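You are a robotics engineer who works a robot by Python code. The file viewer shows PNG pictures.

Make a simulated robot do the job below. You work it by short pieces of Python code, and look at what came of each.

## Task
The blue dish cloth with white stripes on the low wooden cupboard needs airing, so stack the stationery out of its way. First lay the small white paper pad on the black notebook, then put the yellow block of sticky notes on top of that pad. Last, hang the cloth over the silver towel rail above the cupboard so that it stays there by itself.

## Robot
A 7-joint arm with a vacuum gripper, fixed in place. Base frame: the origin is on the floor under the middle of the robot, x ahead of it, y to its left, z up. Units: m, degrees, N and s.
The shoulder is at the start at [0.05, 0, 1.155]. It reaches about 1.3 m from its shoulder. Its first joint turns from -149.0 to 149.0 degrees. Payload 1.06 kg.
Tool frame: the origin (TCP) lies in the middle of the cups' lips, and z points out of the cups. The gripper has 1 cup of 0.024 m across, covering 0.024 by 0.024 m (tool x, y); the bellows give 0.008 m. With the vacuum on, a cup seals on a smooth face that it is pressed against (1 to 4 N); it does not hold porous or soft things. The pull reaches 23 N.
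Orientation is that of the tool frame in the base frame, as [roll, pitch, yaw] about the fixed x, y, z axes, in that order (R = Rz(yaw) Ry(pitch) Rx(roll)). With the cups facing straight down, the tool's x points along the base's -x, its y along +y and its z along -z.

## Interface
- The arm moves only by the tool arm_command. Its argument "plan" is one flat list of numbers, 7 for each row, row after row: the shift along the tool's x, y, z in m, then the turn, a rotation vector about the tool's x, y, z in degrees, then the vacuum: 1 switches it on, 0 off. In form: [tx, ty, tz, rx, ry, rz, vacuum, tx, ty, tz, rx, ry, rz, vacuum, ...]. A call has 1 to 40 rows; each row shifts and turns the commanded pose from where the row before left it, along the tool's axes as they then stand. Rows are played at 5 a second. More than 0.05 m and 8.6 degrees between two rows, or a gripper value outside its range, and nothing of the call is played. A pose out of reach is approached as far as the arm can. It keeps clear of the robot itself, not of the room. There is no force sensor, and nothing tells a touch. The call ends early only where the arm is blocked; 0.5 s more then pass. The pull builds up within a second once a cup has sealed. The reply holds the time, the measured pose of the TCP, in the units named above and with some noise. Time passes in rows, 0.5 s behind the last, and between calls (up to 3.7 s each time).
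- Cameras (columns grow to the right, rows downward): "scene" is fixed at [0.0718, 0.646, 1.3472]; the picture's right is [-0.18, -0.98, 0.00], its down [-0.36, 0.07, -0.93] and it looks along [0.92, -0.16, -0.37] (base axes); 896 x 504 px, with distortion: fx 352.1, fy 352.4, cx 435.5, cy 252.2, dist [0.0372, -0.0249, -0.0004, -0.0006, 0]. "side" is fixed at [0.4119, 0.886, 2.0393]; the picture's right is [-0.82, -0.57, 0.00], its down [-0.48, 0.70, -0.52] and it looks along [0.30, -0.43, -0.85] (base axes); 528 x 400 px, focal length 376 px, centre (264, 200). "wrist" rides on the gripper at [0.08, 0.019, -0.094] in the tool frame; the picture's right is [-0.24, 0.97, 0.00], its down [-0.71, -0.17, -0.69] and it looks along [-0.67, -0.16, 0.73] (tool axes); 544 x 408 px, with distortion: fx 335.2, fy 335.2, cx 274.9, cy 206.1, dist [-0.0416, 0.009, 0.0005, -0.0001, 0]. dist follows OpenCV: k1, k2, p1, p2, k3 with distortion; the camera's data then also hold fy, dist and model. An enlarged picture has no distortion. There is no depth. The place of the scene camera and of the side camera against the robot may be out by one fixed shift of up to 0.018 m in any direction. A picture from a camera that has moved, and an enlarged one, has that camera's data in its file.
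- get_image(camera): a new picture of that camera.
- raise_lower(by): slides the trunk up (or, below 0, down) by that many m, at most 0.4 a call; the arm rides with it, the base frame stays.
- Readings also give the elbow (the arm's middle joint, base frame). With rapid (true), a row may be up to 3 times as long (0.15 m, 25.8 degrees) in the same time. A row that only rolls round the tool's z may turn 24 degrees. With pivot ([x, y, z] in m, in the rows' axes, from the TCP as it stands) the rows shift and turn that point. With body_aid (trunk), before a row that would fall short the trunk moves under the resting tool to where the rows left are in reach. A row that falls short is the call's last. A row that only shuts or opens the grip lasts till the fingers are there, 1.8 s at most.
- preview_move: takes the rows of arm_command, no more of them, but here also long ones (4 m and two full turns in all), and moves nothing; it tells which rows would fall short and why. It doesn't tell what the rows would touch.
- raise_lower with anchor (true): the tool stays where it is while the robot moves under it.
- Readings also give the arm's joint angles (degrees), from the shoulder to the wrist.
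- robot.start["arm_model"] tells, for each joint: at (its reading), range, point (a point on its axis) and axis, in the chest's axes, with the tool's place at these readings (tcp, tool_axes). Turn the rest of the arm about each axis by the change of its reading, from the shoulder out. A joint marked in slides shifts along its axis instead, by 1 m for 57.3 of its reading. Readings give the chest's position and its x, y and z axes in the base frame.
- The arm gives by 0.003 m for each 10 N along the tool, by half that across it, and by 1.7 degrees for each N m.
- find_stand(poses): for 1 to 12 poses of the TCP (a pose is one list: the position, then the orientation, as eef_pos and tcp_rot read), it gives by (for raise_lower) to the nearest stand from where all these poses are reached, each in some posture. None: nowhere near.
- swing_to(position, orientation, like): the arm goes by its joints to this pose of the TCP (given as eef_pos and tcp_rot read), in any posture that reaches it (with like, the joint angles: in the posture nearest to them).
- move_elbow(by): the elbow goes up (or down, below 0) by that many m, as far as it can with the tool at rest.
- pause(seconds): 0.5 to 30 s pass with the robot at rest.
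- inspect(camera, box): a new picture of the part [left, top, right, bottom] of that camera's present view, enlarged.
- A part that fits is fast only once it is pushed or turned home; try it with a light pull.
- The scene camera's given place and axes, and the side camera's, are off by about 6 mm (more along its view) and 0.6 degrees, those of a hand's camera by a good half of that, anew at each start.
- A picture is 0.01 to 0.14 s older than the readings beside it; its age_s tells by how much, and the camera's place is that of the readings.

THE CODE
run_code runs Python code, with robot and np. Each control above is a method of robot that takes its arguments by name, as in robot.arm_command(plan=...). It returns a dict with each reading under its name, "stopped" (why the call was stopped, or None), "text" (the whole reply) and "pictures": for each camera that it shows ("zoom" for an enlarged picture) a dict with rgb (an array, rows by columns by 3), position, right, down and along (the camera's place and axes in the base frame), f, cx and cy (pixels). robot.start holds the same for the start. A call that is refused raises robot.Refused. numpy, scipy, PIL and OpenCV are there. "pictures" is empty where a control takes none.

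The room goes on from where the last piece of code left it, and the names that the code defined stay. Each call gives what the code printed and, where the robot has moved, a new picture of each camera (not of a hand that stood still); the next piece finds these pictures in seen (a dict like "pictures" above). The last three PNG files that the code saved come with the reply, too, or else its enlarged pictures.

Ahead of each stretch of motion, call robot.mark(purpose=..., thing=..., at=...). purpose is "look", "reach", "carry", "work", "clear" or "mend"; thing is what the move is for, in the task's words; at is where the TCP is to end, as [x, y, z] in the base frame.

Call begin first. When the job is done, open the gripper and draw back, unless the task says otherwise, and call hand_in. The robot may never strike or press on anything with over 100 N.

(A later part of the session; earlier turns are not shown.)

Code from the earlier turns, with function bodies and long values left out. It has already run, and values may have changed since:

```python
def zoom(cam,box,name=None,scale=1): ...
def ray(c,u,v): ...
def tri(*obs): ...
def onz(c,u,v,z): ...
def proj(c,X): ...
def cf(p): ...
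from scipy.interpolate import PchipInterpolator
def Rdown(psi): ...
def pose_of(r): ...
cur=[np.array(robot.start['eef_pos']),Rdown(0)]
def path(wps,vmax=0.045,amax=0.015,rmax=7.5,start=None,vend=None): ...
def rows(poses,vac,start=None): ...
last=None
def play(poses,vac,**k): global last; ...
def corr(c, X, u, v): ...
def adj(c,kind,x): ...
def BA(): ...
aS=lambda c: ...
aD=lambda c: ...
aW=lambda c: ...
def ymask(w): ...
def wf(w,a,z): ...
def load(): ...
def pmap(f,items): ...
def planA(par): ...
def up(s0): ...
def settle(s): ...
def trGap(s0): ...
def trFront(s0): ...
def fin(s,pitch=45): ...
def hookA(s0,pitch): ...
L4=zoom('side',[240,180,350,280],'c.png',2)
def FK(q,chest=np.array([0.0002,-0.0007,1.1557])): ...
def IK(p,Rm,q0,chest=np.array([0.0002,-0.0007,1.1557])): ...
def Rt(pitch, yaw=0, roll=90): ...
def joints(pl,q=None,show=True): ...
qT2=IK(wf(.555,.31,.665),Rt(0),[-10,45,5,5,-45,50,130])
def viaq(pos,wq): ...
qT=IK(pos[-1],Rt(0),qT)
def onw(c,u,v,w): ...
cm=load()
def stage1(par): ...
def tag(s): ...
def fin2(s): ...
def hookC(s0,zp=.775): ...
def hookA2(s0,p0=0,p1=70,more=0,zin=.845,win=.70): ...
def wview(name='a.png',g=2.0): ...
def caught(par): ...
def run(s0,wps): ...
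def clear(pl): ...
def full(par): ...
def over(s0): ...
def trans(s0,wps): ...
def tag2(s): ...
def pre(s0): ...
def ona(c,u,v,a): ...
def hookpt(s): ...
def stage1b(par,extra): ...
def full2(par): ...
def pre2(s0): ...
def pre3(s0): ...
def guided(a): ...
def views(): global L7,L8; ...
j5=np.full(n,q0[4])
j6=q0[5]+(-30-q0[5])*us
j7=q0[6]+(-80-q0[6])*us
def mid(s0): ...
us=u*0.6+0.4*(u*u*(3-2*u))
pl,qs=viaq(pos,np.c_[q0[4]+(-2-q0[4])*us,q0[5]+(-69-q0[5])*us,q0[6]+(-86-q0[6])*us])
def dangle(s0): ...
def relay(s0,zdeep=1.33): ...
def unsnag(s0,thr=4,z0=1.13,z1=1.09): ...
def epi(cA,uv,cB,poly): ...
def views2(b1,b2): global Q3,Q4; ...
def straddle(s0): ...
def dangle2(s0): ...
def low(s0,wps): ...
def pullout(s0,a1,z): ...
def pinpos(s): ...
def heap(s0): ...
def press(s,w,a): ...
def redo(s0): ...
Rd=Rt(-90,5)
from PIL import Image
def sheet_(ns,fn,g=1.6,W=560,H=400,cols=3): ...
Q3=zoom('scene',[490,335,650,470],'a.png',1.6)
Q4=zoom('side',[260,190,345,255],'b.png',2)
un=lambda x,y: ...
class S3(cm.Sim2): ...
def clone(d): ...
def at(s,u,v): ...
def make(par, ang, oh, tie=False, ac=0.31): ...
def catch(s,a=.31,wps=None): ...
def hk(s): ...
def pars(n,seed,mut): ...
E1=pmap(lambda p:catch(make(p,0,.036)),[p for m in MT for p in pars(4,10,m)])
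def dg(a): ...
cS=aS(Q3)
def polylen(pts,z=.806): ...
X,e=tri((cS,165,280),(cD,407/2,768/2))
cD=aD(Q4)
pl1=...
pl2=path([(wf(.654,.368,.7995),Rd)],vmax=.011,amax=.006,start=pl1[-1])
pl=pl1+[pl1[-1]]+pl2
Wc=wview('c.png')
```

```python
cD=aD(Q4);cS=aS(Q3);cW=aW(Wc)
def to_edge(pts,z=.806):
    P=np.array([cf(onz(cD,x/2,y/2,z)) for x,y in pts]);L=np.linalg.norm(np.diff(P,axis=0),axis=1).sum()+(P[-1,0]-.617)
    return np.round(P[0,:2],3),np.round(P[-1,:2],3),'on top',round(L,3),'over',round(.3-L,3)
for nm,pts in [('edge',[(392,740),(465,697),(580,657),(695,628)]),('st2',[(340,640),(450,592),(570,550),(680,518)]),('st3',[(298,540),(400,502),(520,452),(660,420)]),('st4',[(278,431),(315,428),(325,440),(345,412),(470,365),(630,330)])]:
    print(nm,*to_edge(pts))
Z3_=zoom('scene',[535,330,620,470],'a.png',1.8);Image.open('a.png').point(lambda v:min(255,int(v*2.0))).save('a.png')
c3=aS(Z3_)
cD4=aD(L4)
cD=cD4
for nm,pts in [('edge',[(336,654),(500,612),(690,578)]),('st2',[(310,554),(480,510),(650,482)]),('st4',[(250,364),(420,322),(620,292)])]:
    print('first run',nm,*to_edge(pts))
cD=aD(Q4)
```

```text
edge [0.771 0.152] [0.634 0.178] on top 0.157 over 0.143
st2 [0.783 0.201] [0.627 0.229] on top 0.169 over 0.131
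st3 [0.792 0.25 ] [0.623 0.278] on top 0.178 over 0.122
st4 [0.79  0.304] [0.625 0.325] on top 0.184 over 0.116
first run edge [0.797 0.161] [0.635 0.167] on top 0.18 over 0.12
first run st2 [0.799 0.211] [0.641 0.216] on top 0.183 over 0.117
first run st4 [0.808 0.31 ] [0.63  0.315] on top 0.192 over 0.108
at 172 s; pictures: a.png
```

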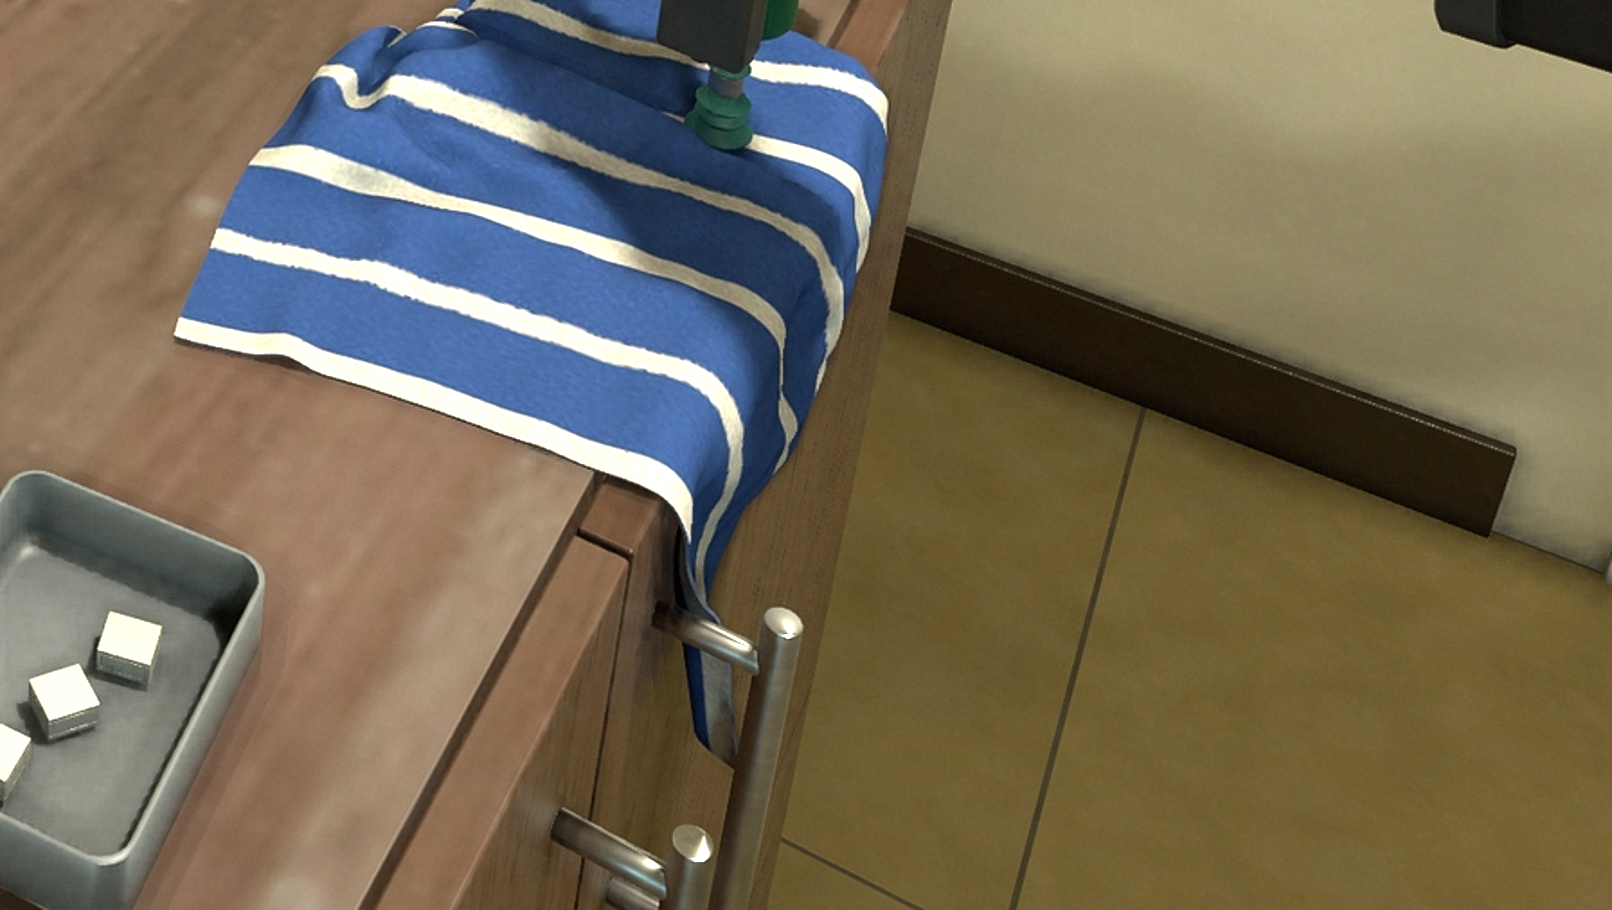

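```python
print(np.round(us,2));print(np.round(qs,0));print(np.round(qT,1),np.round(qT2,1));print(j5,j6,j7)
```

```text
[0.08 0.18 0.3  0.43 0.57 0.7  0.82 0.92 1.  ]
[[-33. 100.   8.   7.  -8. -33. -81.]
 [-34. 100.   8.   7.  -7. -37. -81.]
 [-34. 101.   8.   7.  -6. -42. -82.]
 [-34. 101.   9.   8.  -6. -47. -83.]
 [-33. 102.   9.   8.  -5. -52. -83.]
 [-33. 102.  10.   8.  -4. -57. -84.]
 [-33. 103.  10.   9.  -3. -62. -85.]
 [-33. 103.  11.   9.  -3. -66. -86.]
 [-33. 103.  11.   9.  -2. -69. -86.]]
[ -5.5  41.4   5.3   4.5 -47.7  59.3 -60.7] [ -5.   41.    5.3   4.5 -48.   59.8 299.2]
[-8.4 -8.4 -8.4 -8.4 -8.4 -8.4 -8.4 -8.4 -8.4 -8.4 -8.4 -8.4 -8.4 -8.4
 -8.4] [ 59.2218  53.9857  48.1083  41.7062  34.8959  27.7942  20.5175  13.1825
   5.9058  -1.1959  -8.0062 -14.4083 -20.2857 -25.5218 -30.    ] [-74.6676 -74.9806 -75.3318 -75.7145 -76.1215 -76.5459 -76.9808 -77.4192
 -77.8541 -78.2785 -78.6855 -79.0682 -79.4194 -79.7324 -80.    ]
at 172 s; pictures: none, as the robot has not moved
```

```python
q0=np.array(last['joint angles'])
A0=.31
qT=IK(wf(.56,A0,.668),Rt(0),np.array([-5,41,5,4.5,-48,59,-60.]),np.array(last['chest position']));print(np.round(qT,1))
n=23
f=np.arange(1,n+1)/n;tr_=np.clip(np.minimum(np.minimum(f*n/3+.1,(1-f)*n/3+.35),1),0,1);us=np.cumsum(tr_)/tr_.sum()
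kn=[0,.07,.16,.36,.60,.83,1.]
tp=np.array([cf(cur[0]),(.654,.367,.822),(.643,.362,.834),(.595,.348,.832),(.548,.34,.778),(.546,.322,.70),(.56,A0,.668)])
tipf=PchipInterpolator(kn,tp);pos=[wf(*tipf(u)) for u in us]
g=np.clip((us-.05)/.95,0,1)
j6=q0[5]+(qT[5]-q0[5])*g
h=np.clip((j6-5)/(qT[5]-5),0,1);j5=q0[4]+(qT[4]-q0[4])*h*h*(3-2*h)*.3+(qT[4]-q0[4])*h*.7
j7=q0[6]+(qT[6]-q0[6])*(.35*g+.65*h)
pl,qs=viaq(pos,np.c_[j5,j6,j7]);pl[-1]=(wf(.56,A0,.668),Rt(0))
rw=np.array(rows(pl,0)).reshape(-1,7);print(np.linalg.norm(rw[:,:3],axis=1).max(),np.linalg.norm(rw[:,3:6],axis=1).round(1))
for (p,R),q in zip(pl,qs):print(np.round(cf(p),3),np.round(cf(R[:,2]),2),'cam',np.round(cf(p+R@[.088,.021,-.102]),3),'valve',np.round(cf(p+R@[-.04,0,-.06]),3),np.round(q))
print(clear(pl))
```

```text
[ -5.5  41.4   5.3   4.5 -47.8  59.3 -60.7]
0.01822380252316407 [0.6 1.7 6.9 6.4 5.8 5.5 5.3 5.1 4.9 4.4 4.  3.8 3.8 4.  3.9 4.1 4.6 5.1
 5.7 6.2 6.7 4.9 2.6]
[0.654 0.368 0.807] [ 0.01  0.01 -1.  ] cam [0.624 0.453 0.91 ] valve [0.657 0.328 0.867] [ -17.   77.    7.    6.   -0.  -77. -113.]
[0.654 0.367 0.819] [ 0.03  0.02 -1.  ] cam [0.621 0.451 0.922] valve [0.656 0.326 0.878] [ -17.   78.    7.    6.   -0.  -76. -113.]
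[0.652 0.366 0.828] [ 0.14  0.08 -0.99] cam [0.607 0.443 0.931] valve [0.648 0.321 0.885] [ -17.   78.    6.    5.   -0.  -69. -112.]
[0.644 0.363 0.834] [ 0.24  0.13 -0.96] cam [0.588 0.434 0.935] valve [0.636 0.315 0.888] [ -17.   78.    5.    5.   -0.  -62. -111.]
[0.636 0.359 0.834] [ 0.32  0.17 -0.93] cam [0.57  0.426 0.933] valve [0.623 0.31  0.885] [ -17.   77.    5.    4.   -0.  -56. -110.]
[0.625 0.356 0.834] [ 0.39  0.22 -0.89] cam [0.549 0.417 0.929] valve [0.608 0.304 0.881] [ -17.   76.    4.    3.   -0.  -49. -109.]
[0.612 0.352 0.833] [ 0.46  0.25 -0.85] cam [0.527 0.408 0.924] valve [0.593 0.298 0.877] [ -16.   74.    3.    3.   -0.  -42. -108.]
[0.6   0.349 0.832] [ 0.52  0.29 -0.8 ] cam [0.507 0.401 0.918] valve [0.578 0.294 0.873] [ -16.   72.    2.    2.   -0.  -35. -107.]
[0.589 0.347 0.831] [ 0.58  0.33 -0.75] cam [0.489 0.394 0.91 ] valve [0.566 0.29  0.868] [ -16.   70.    2.    2.   -0.  -29. -107.]
[0.577 0.345 0.824] [ 0.62  0.36 -0.7 ] cam [0.471 0.389 0.897] valve [0.552 0.287 0.858] [ -15.   68.    1.    1.   -0.  -22. -106.]
[0.565 0.344 0.812] [ 0.66  0.38 -0.65] cam [0.454 0.384 0.88 ] valve [0.54  0.284 0.843] [ -15.   65.    1.    1.   -0.  -15. -105.]
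[0.556 0.343 0.799] [ 0.69  0.41 -0.6 ] cam [0.44  0.379 0.861] valve [0.529 0.282 0.827] [ -14.   62.    1.    1.   -0.   -8. -104.]
[0.549 0.341 0.785] [ 0.72  0.43 -0.54] cam [0.429 0.375 0.84 ] valve [0.522 0.279 0.81 ] [ -14.   59.    1.    1.   -0.   -2. -103.]
[0.548 0.339 0.772] [ 0.75  0.44 -0.49] cam [0.424 0.371 0.819] valve [0.519 0.276 0.794] [ -14.   56.    1.    1.   -0.    5. -102.]
[0.547 0.336 0.756] [ 0.79  0.45 -0.43] cam [0.421 0.368 0.796] valve [0.516 0.273 0.774] [-14.  53.   1.   1.  -5.  12. -97.]
[0.547 0.332 0.738] [ 0.82  0.43 -0.37] cam [0.419 0.367 0.771] valve [0.513 0.27  0.753] [-14.  50.   2.   2. -11.  19. -92.]
[0.546 0.328 0.72 ] [ 0.86  0.39 -0.31] cam [0.419 0.369 0.747] valve [0.509 0.267 0.733] [-13.  47.   2.   2. -17.  25. -87.]
[0.546 0.324 0.705] [ 0.91  0.34 -0.25] cam [0.42  0.373 0.724] valve [0.504 0.266 0.715] [-12.  45.   3.   2. -24.  32. -81.]
[0.547 0.32  0.694] [ 0.94  0.27 -0.19] cam [0.424 0.378 0.704] valve [0.5   0.265 0.7  ] [-10.  43.   3.   3. -31.  39. -76.]
[0.549 0.317 0.684] [ 0.97  0.19 -0.13] cam [0.431 0.385 0.685] valve [0.498 0.266 0.688] [ -8.  42.   4.   3. -37.  46. -71.]
[0.554 0.313 0.675] [ 0.99  0.1  -0.07] cam [0.443 0.392 0.666] valve [0.498 0.268 0.677] [ -7.  42.   5.   4. -43.  52. -66.]
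[0.558 0.311 0.67 ] [ 1.    0.03 -0.02] cam [0.453 0.396 0.653] valve [0.499 0.269 0.671] [ -6.  42.   5.   4. -46.  57. -62.]
[0.56  0.31  0.668] [ 1. -0.  0.] cam [0.458 0.398 0.647] valve [0.5   0.27  0.668] [ -5.  41.   5.   4. -48.  59. -61.]
[0.0444 0.355  0.3591]
at 172 s; pictures: none, as the robot has not moved
```

```python
pv=robot.preview_move(plan=rows(pl,0));print(pv['text'][:300])
robot.mark(purpose='reach',thing='blue dish cloth',at=[float(x) for x in pl[-1][0]])
r=play(pl,0)
Wa2=wview('c.png');views2([480,320,660,480],[245,175,365,270])
```

```text
every row is in reach
n 23 stopped None pos [0.6147 0.1766 0.6678] err [-0.0005 -0.0002 -0.0002] ang 0.3 joints [-5.2, 41.6, 4.9, 4.8, -48.3, 59.4, -60.1] chest [0.0001, -0.0006, 1.1557]
at 177 s; pictures: scene, wrist, side, c.png, a.png, b.png
```

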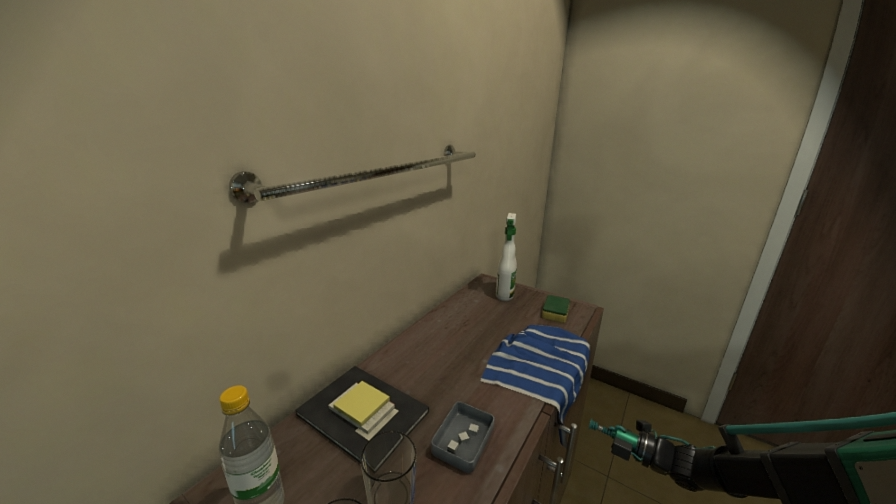

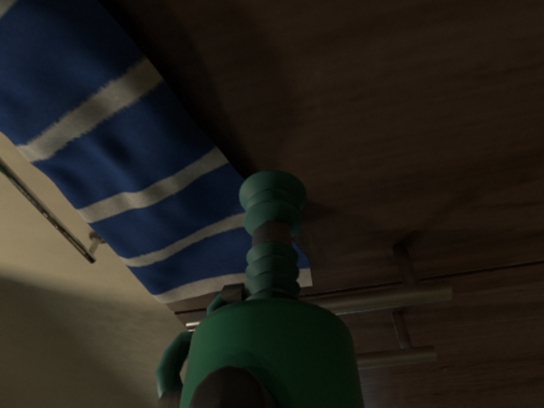

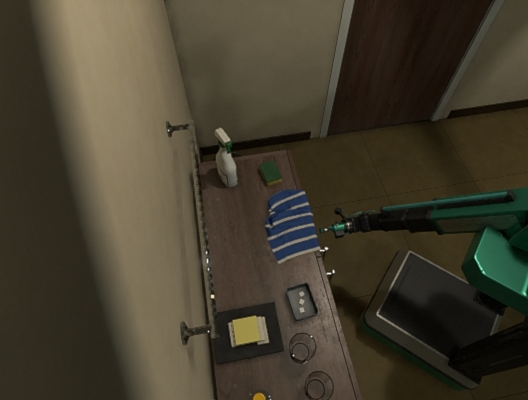

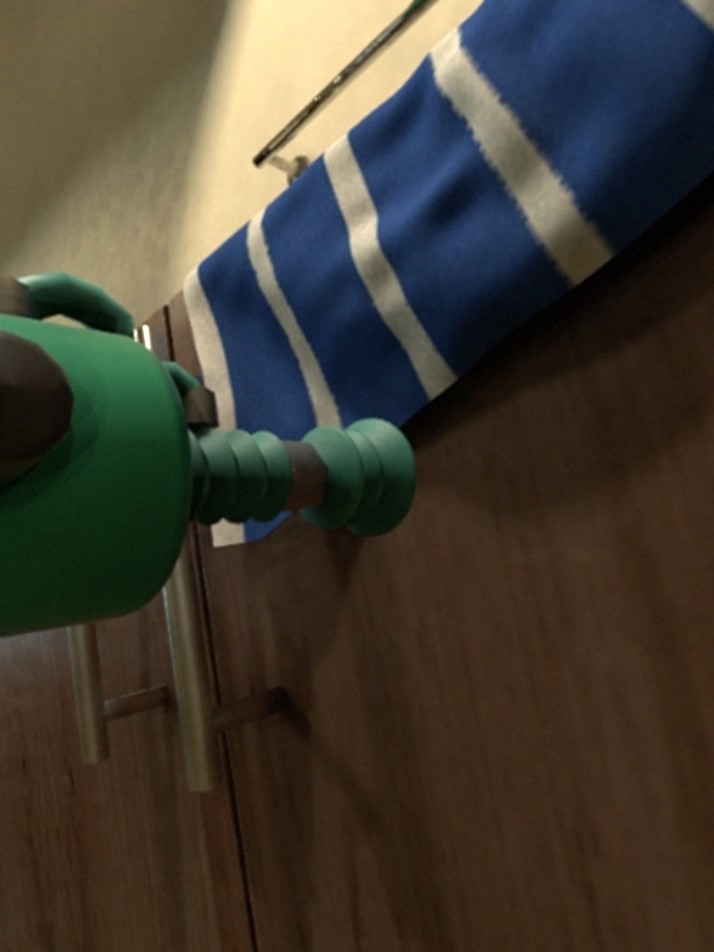

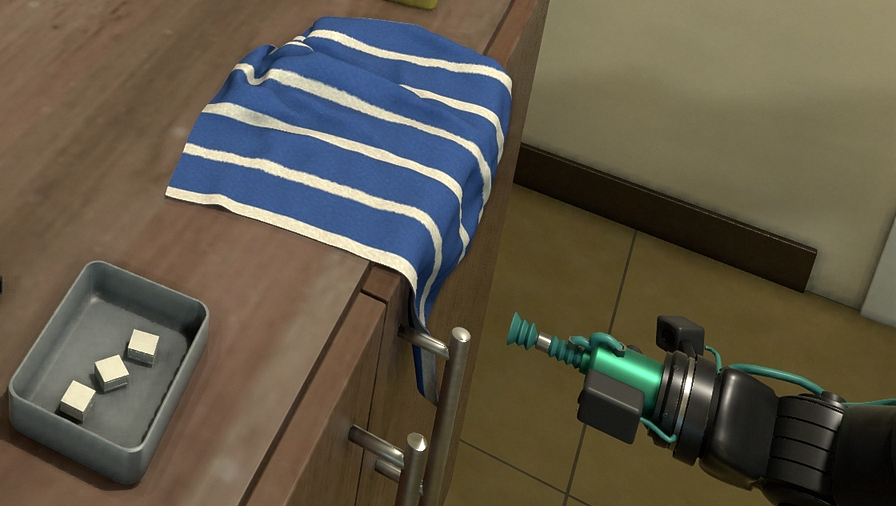

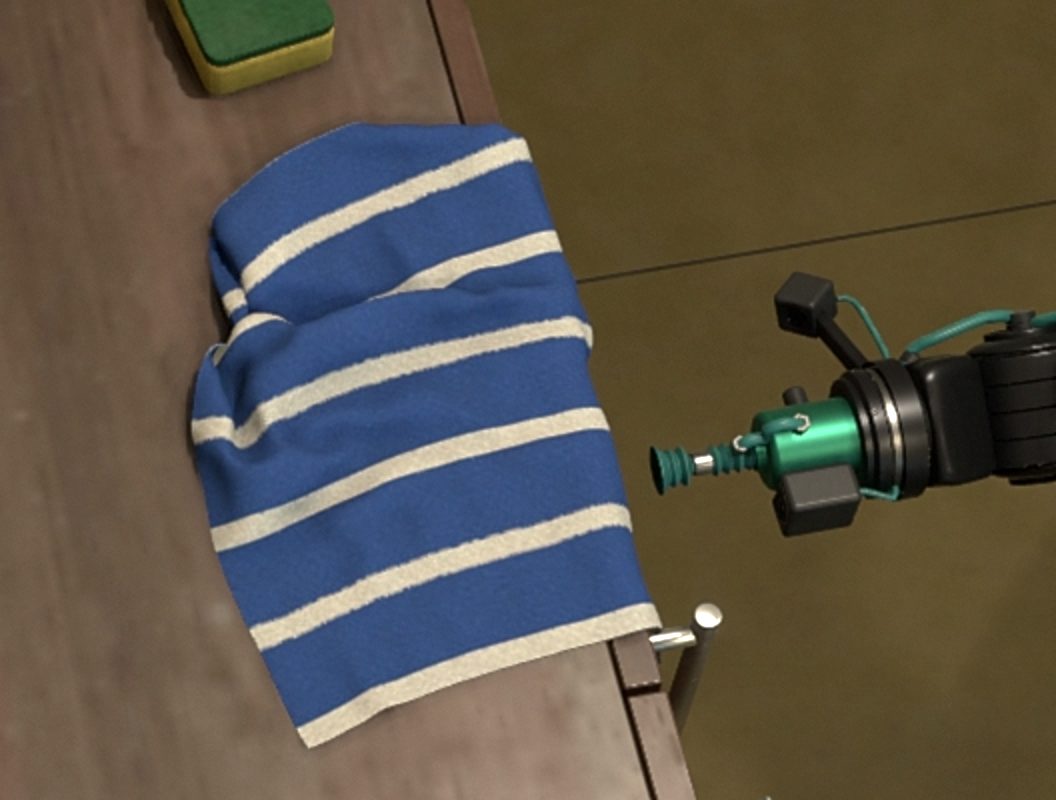

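```python
cW=aW(Wa2);Z3_=zoom('scene',[545,345,605,445],'a.png',1.8);Image.open('a.png').point(lambda v:min(255,int(v*2.0))).save('a.png');c3=aS(Z3_)
for nm,uv in [('corner',(312,286)),('st3',(222,155)),('st4',(155,70)),('top of pic',(100,0))]:
    print(nm,[np.round(onw(cW,*uv,w),3).tolist() for w in(.615,.605,.595)])
Z2_=zoom('wrist',[60,0,340,210],'b.png',1.8);Image.open('b.png').point(lambda v:min(255,int(v*2.6))).save('b.png')
cS=aS(Q3)
X,e=tri((cW,312,286),(cS,435,403));print('corner',cf(X),e)
```

```text
corner [[0.615, 0.163, 0.675], [0.605, 0.178, 0.673], [0.595, 0.194, 0.671]]
st3 [[0.615, 0.298, 0.701], [0.605, 0.304, 0.697], [0.595, 0.31, 0.693]]
st4 [[0.615, 0.348, 0.714], [0.605, 0.351, 0.709], [0.595, 0.354, 0.705]]
top of pic [[0.615, 0.379, 0.722], [0.605, 0.38, 0.717], [0.595, 0.381, 0.712]]
corner [0.587  0.21   0.6707] [0.002636176610121842, 0.002636176610121771]
at 177 s; pictures: a.png, b.png
```

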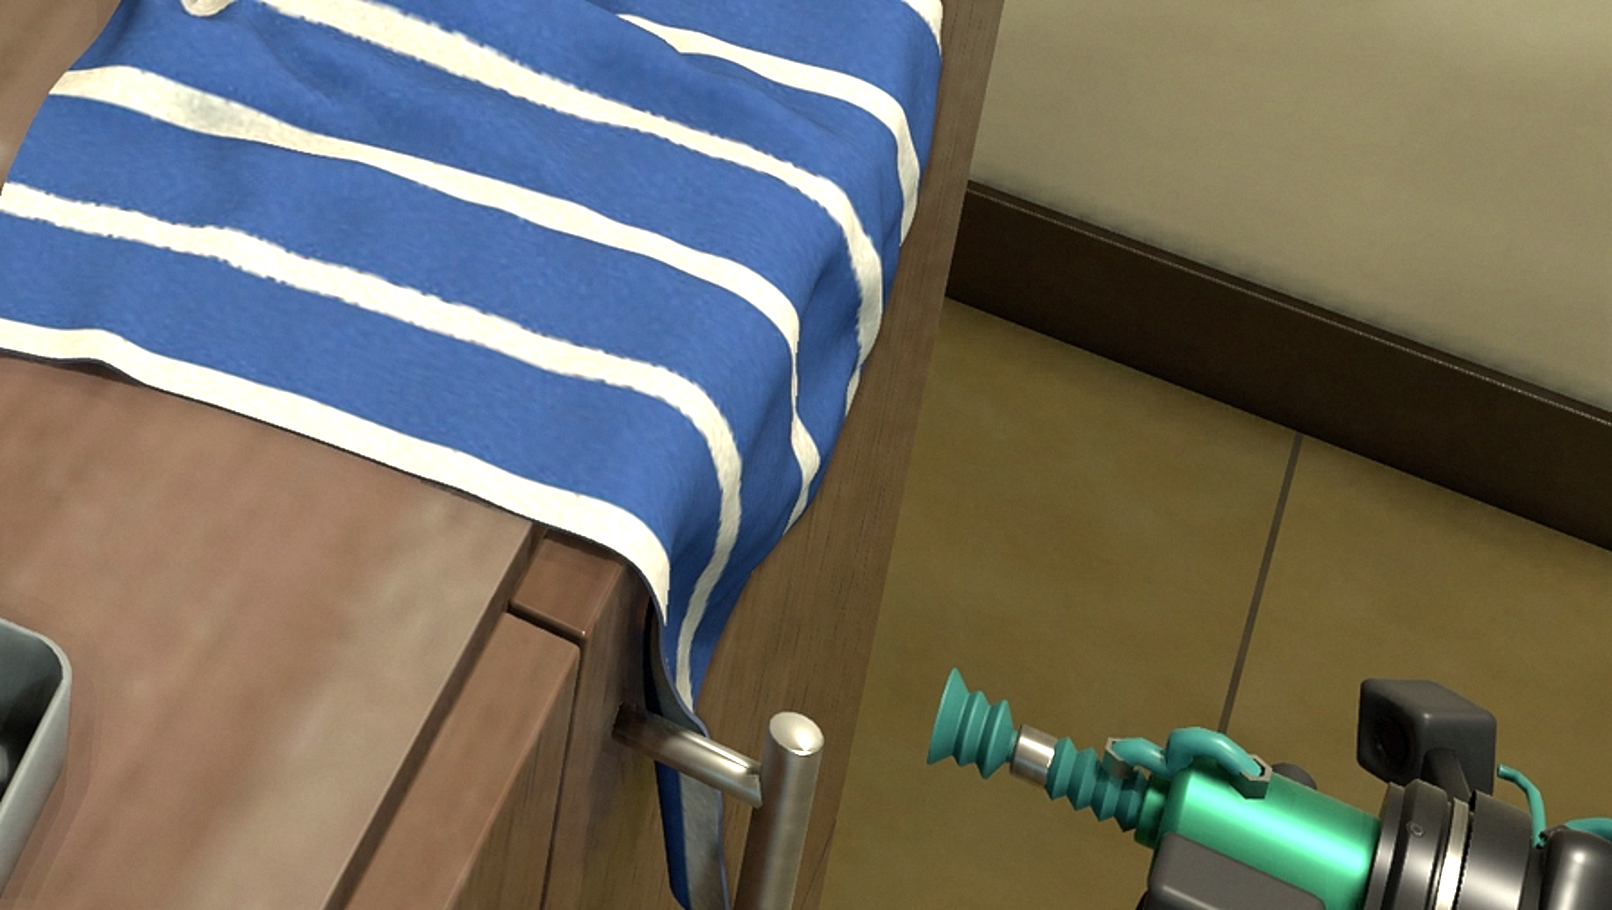

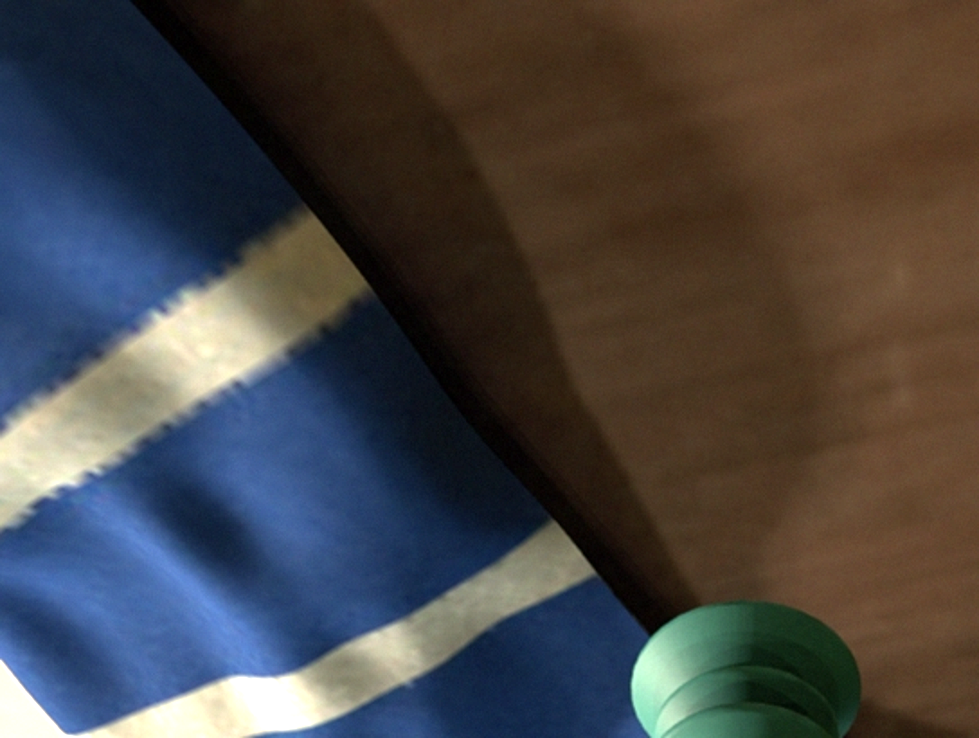

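```python
def crop(n,box,fn,sc=3,g=1.8):
    t=Image.fromarray(globals()[n]['rgb']).crop(box);t.resize((int(t.width*sc),int(t.height*sc)),Image.BICUBIC).point(lambda v:min(255,int(v*g))).save(fn)
crop('N3',(300,10,560,260),'a.png',3.5);crop('N1',(300,30,620,300),'b.png',3.2);crop('N5',(230,20,720,300),'c.png',2.5)
```

```text
at 177 s; pictures: a.png, b.png, c.png
```

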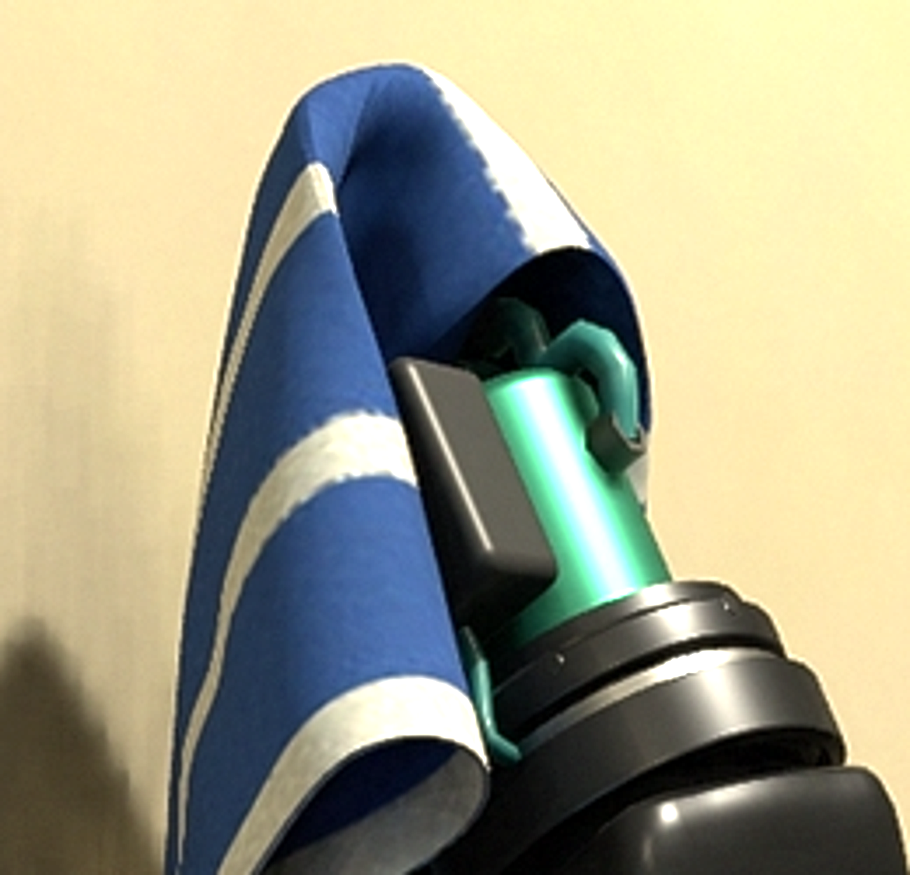

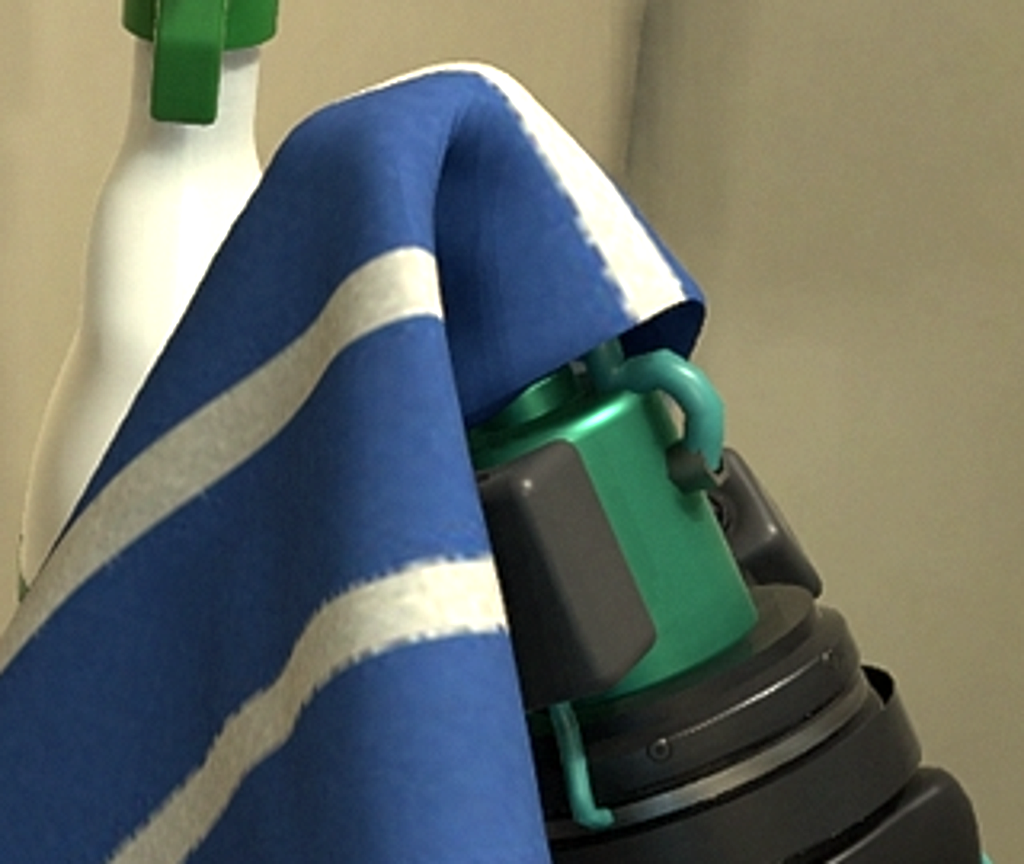

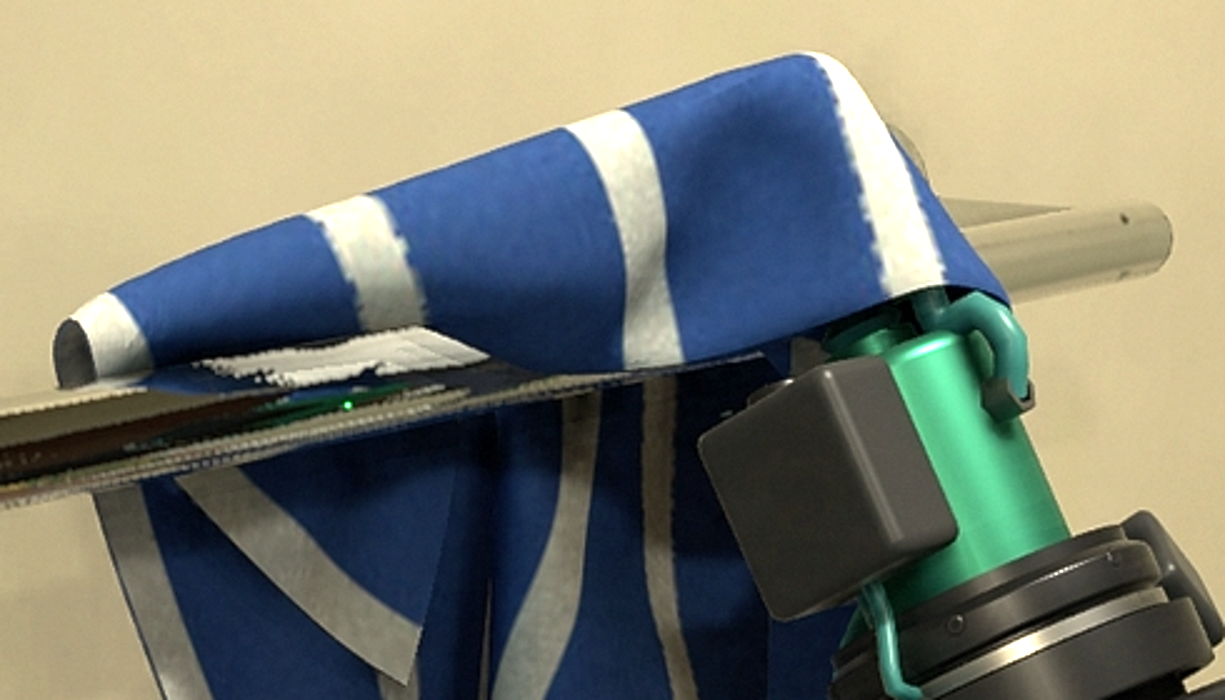

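```python
pl1=path([(wf(.603,A0,.670),Rt(0)),(wf(.6148,A0,.677),Rt(0))],vmax=.025,amax=.01,vend=.005)
pl2=path([(wf(.6148,A0,.75),Rt(0))],vmax=.016,amax=.006,start=pl1[-1])
pl=pl1+pl2
print([np.round(cf(p),4).tolist() for p,_ in pl])
robot.mark(purpose='reach',thing='blue dish cloth',at=[float(x) for x in pl[-1][0]])
r=play(pl,0)
Wb2=wview('c.png');views2([500,325,650,450],[260,185,360,265])
```

```text
[[0.5676, 0.31, 0.668], [0.5828, 0.31, 0.6685], [0.6017, 0.31, 0.6699], [0.6118, 0.31, 0.6747], [0.6148, 0.31, 0.677], [0.6148, 0.31, 0.6822], [0.6148, 0.31, 0.6926], [0.6148, 0.31, 0.7065], [0.6148, 0.31, 0.7205], [0.6148, 0.31, 0.7344], [0.6148, 0.31, 0.7448], [0.6148, 0.31, 0.75]]
n 12 stopped None pos [0.6546 0.2153 0.75  ] err [ 0.0007 -0.0002  0.    ] ang 0.3 joints [-9.5, 49.6, 4.2, 4.1, -48.0, 51.6, -55.3] chest [0.0002, -0.0006, 1.1557]
at 180 s; pictures: scene, wrist, side, c.png, a.png, b.png
```

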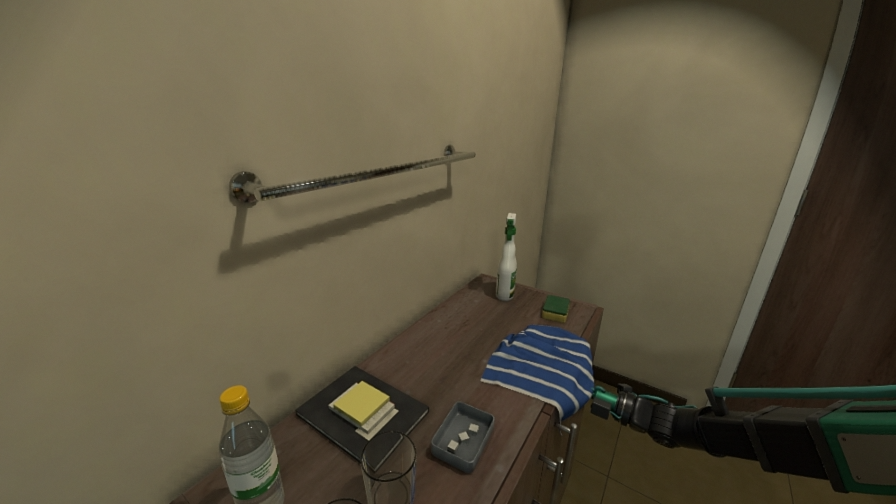

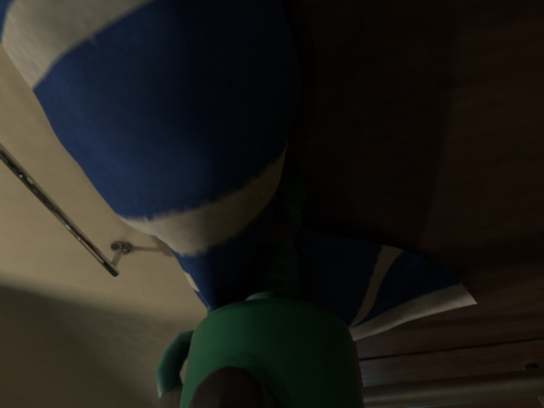

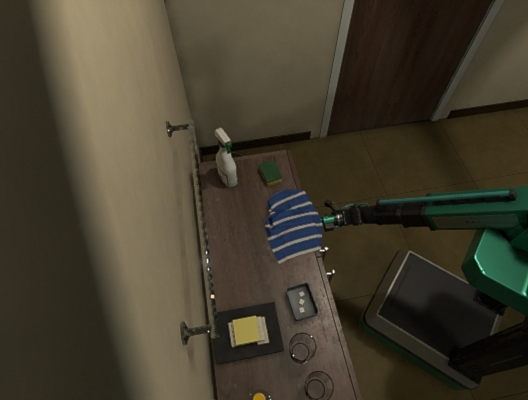

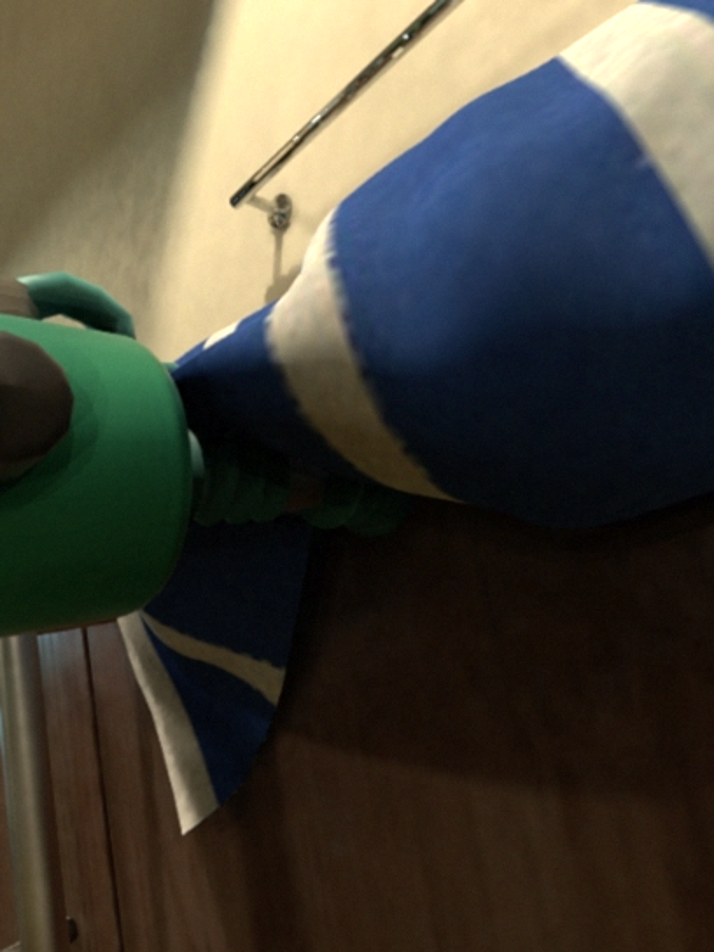

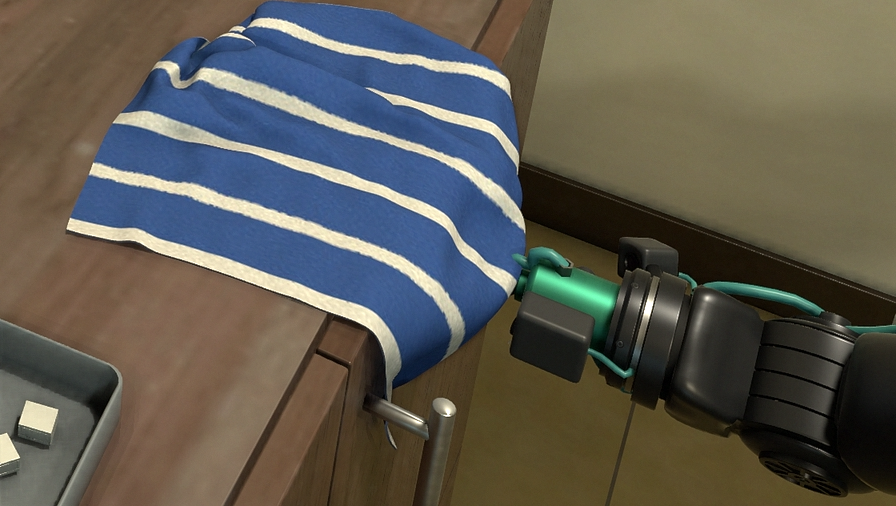

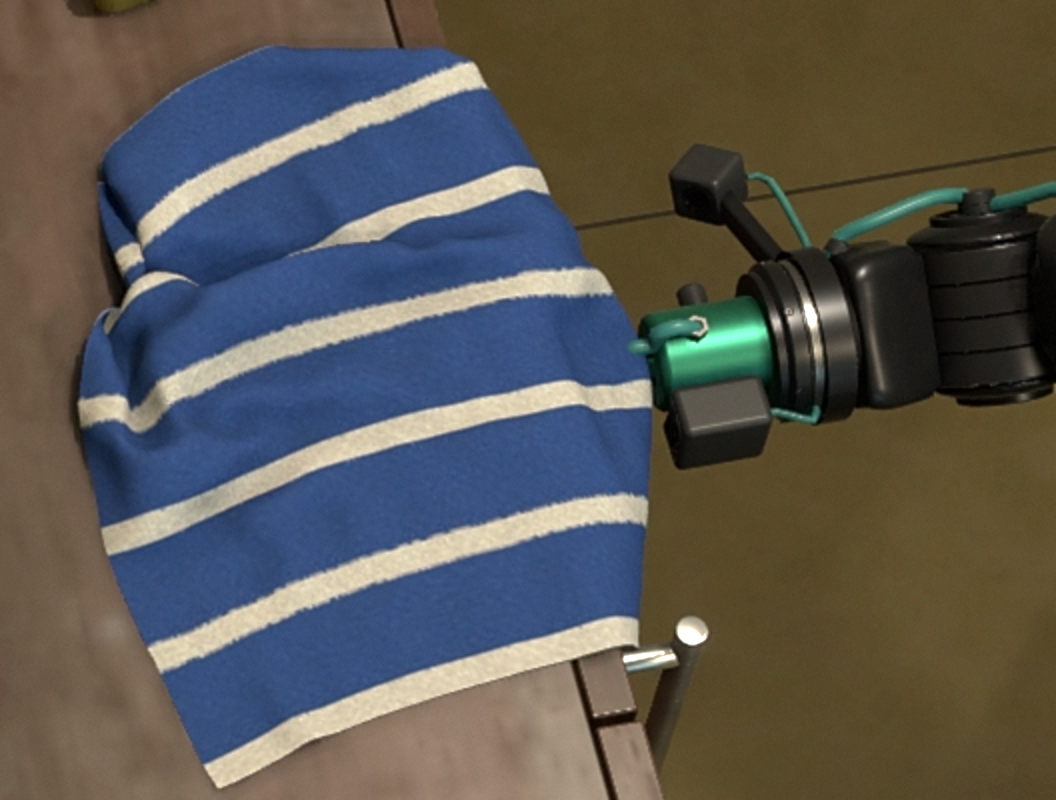

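```python
Z2_=zoom('wrist',[190,120,370,300],'b.png',2.2);Image.open('b.png').point(lambda v:min(255,int(255*(v/70)**.7))).save('b.png')
Z3_=zoom('scene',[550,365,620,425],'a.png',1.6);Image.open('a.png').point(lambda v:min(255,int(v*2.0))).save('a.png')
cm.sheet([E1[i] for i in (4,6,8,10,12,14)],'c.png',views=((0.02,1,-.05),),size=230)
```

```text
at 180 s; pictures: b.png, a.png, c.png
```

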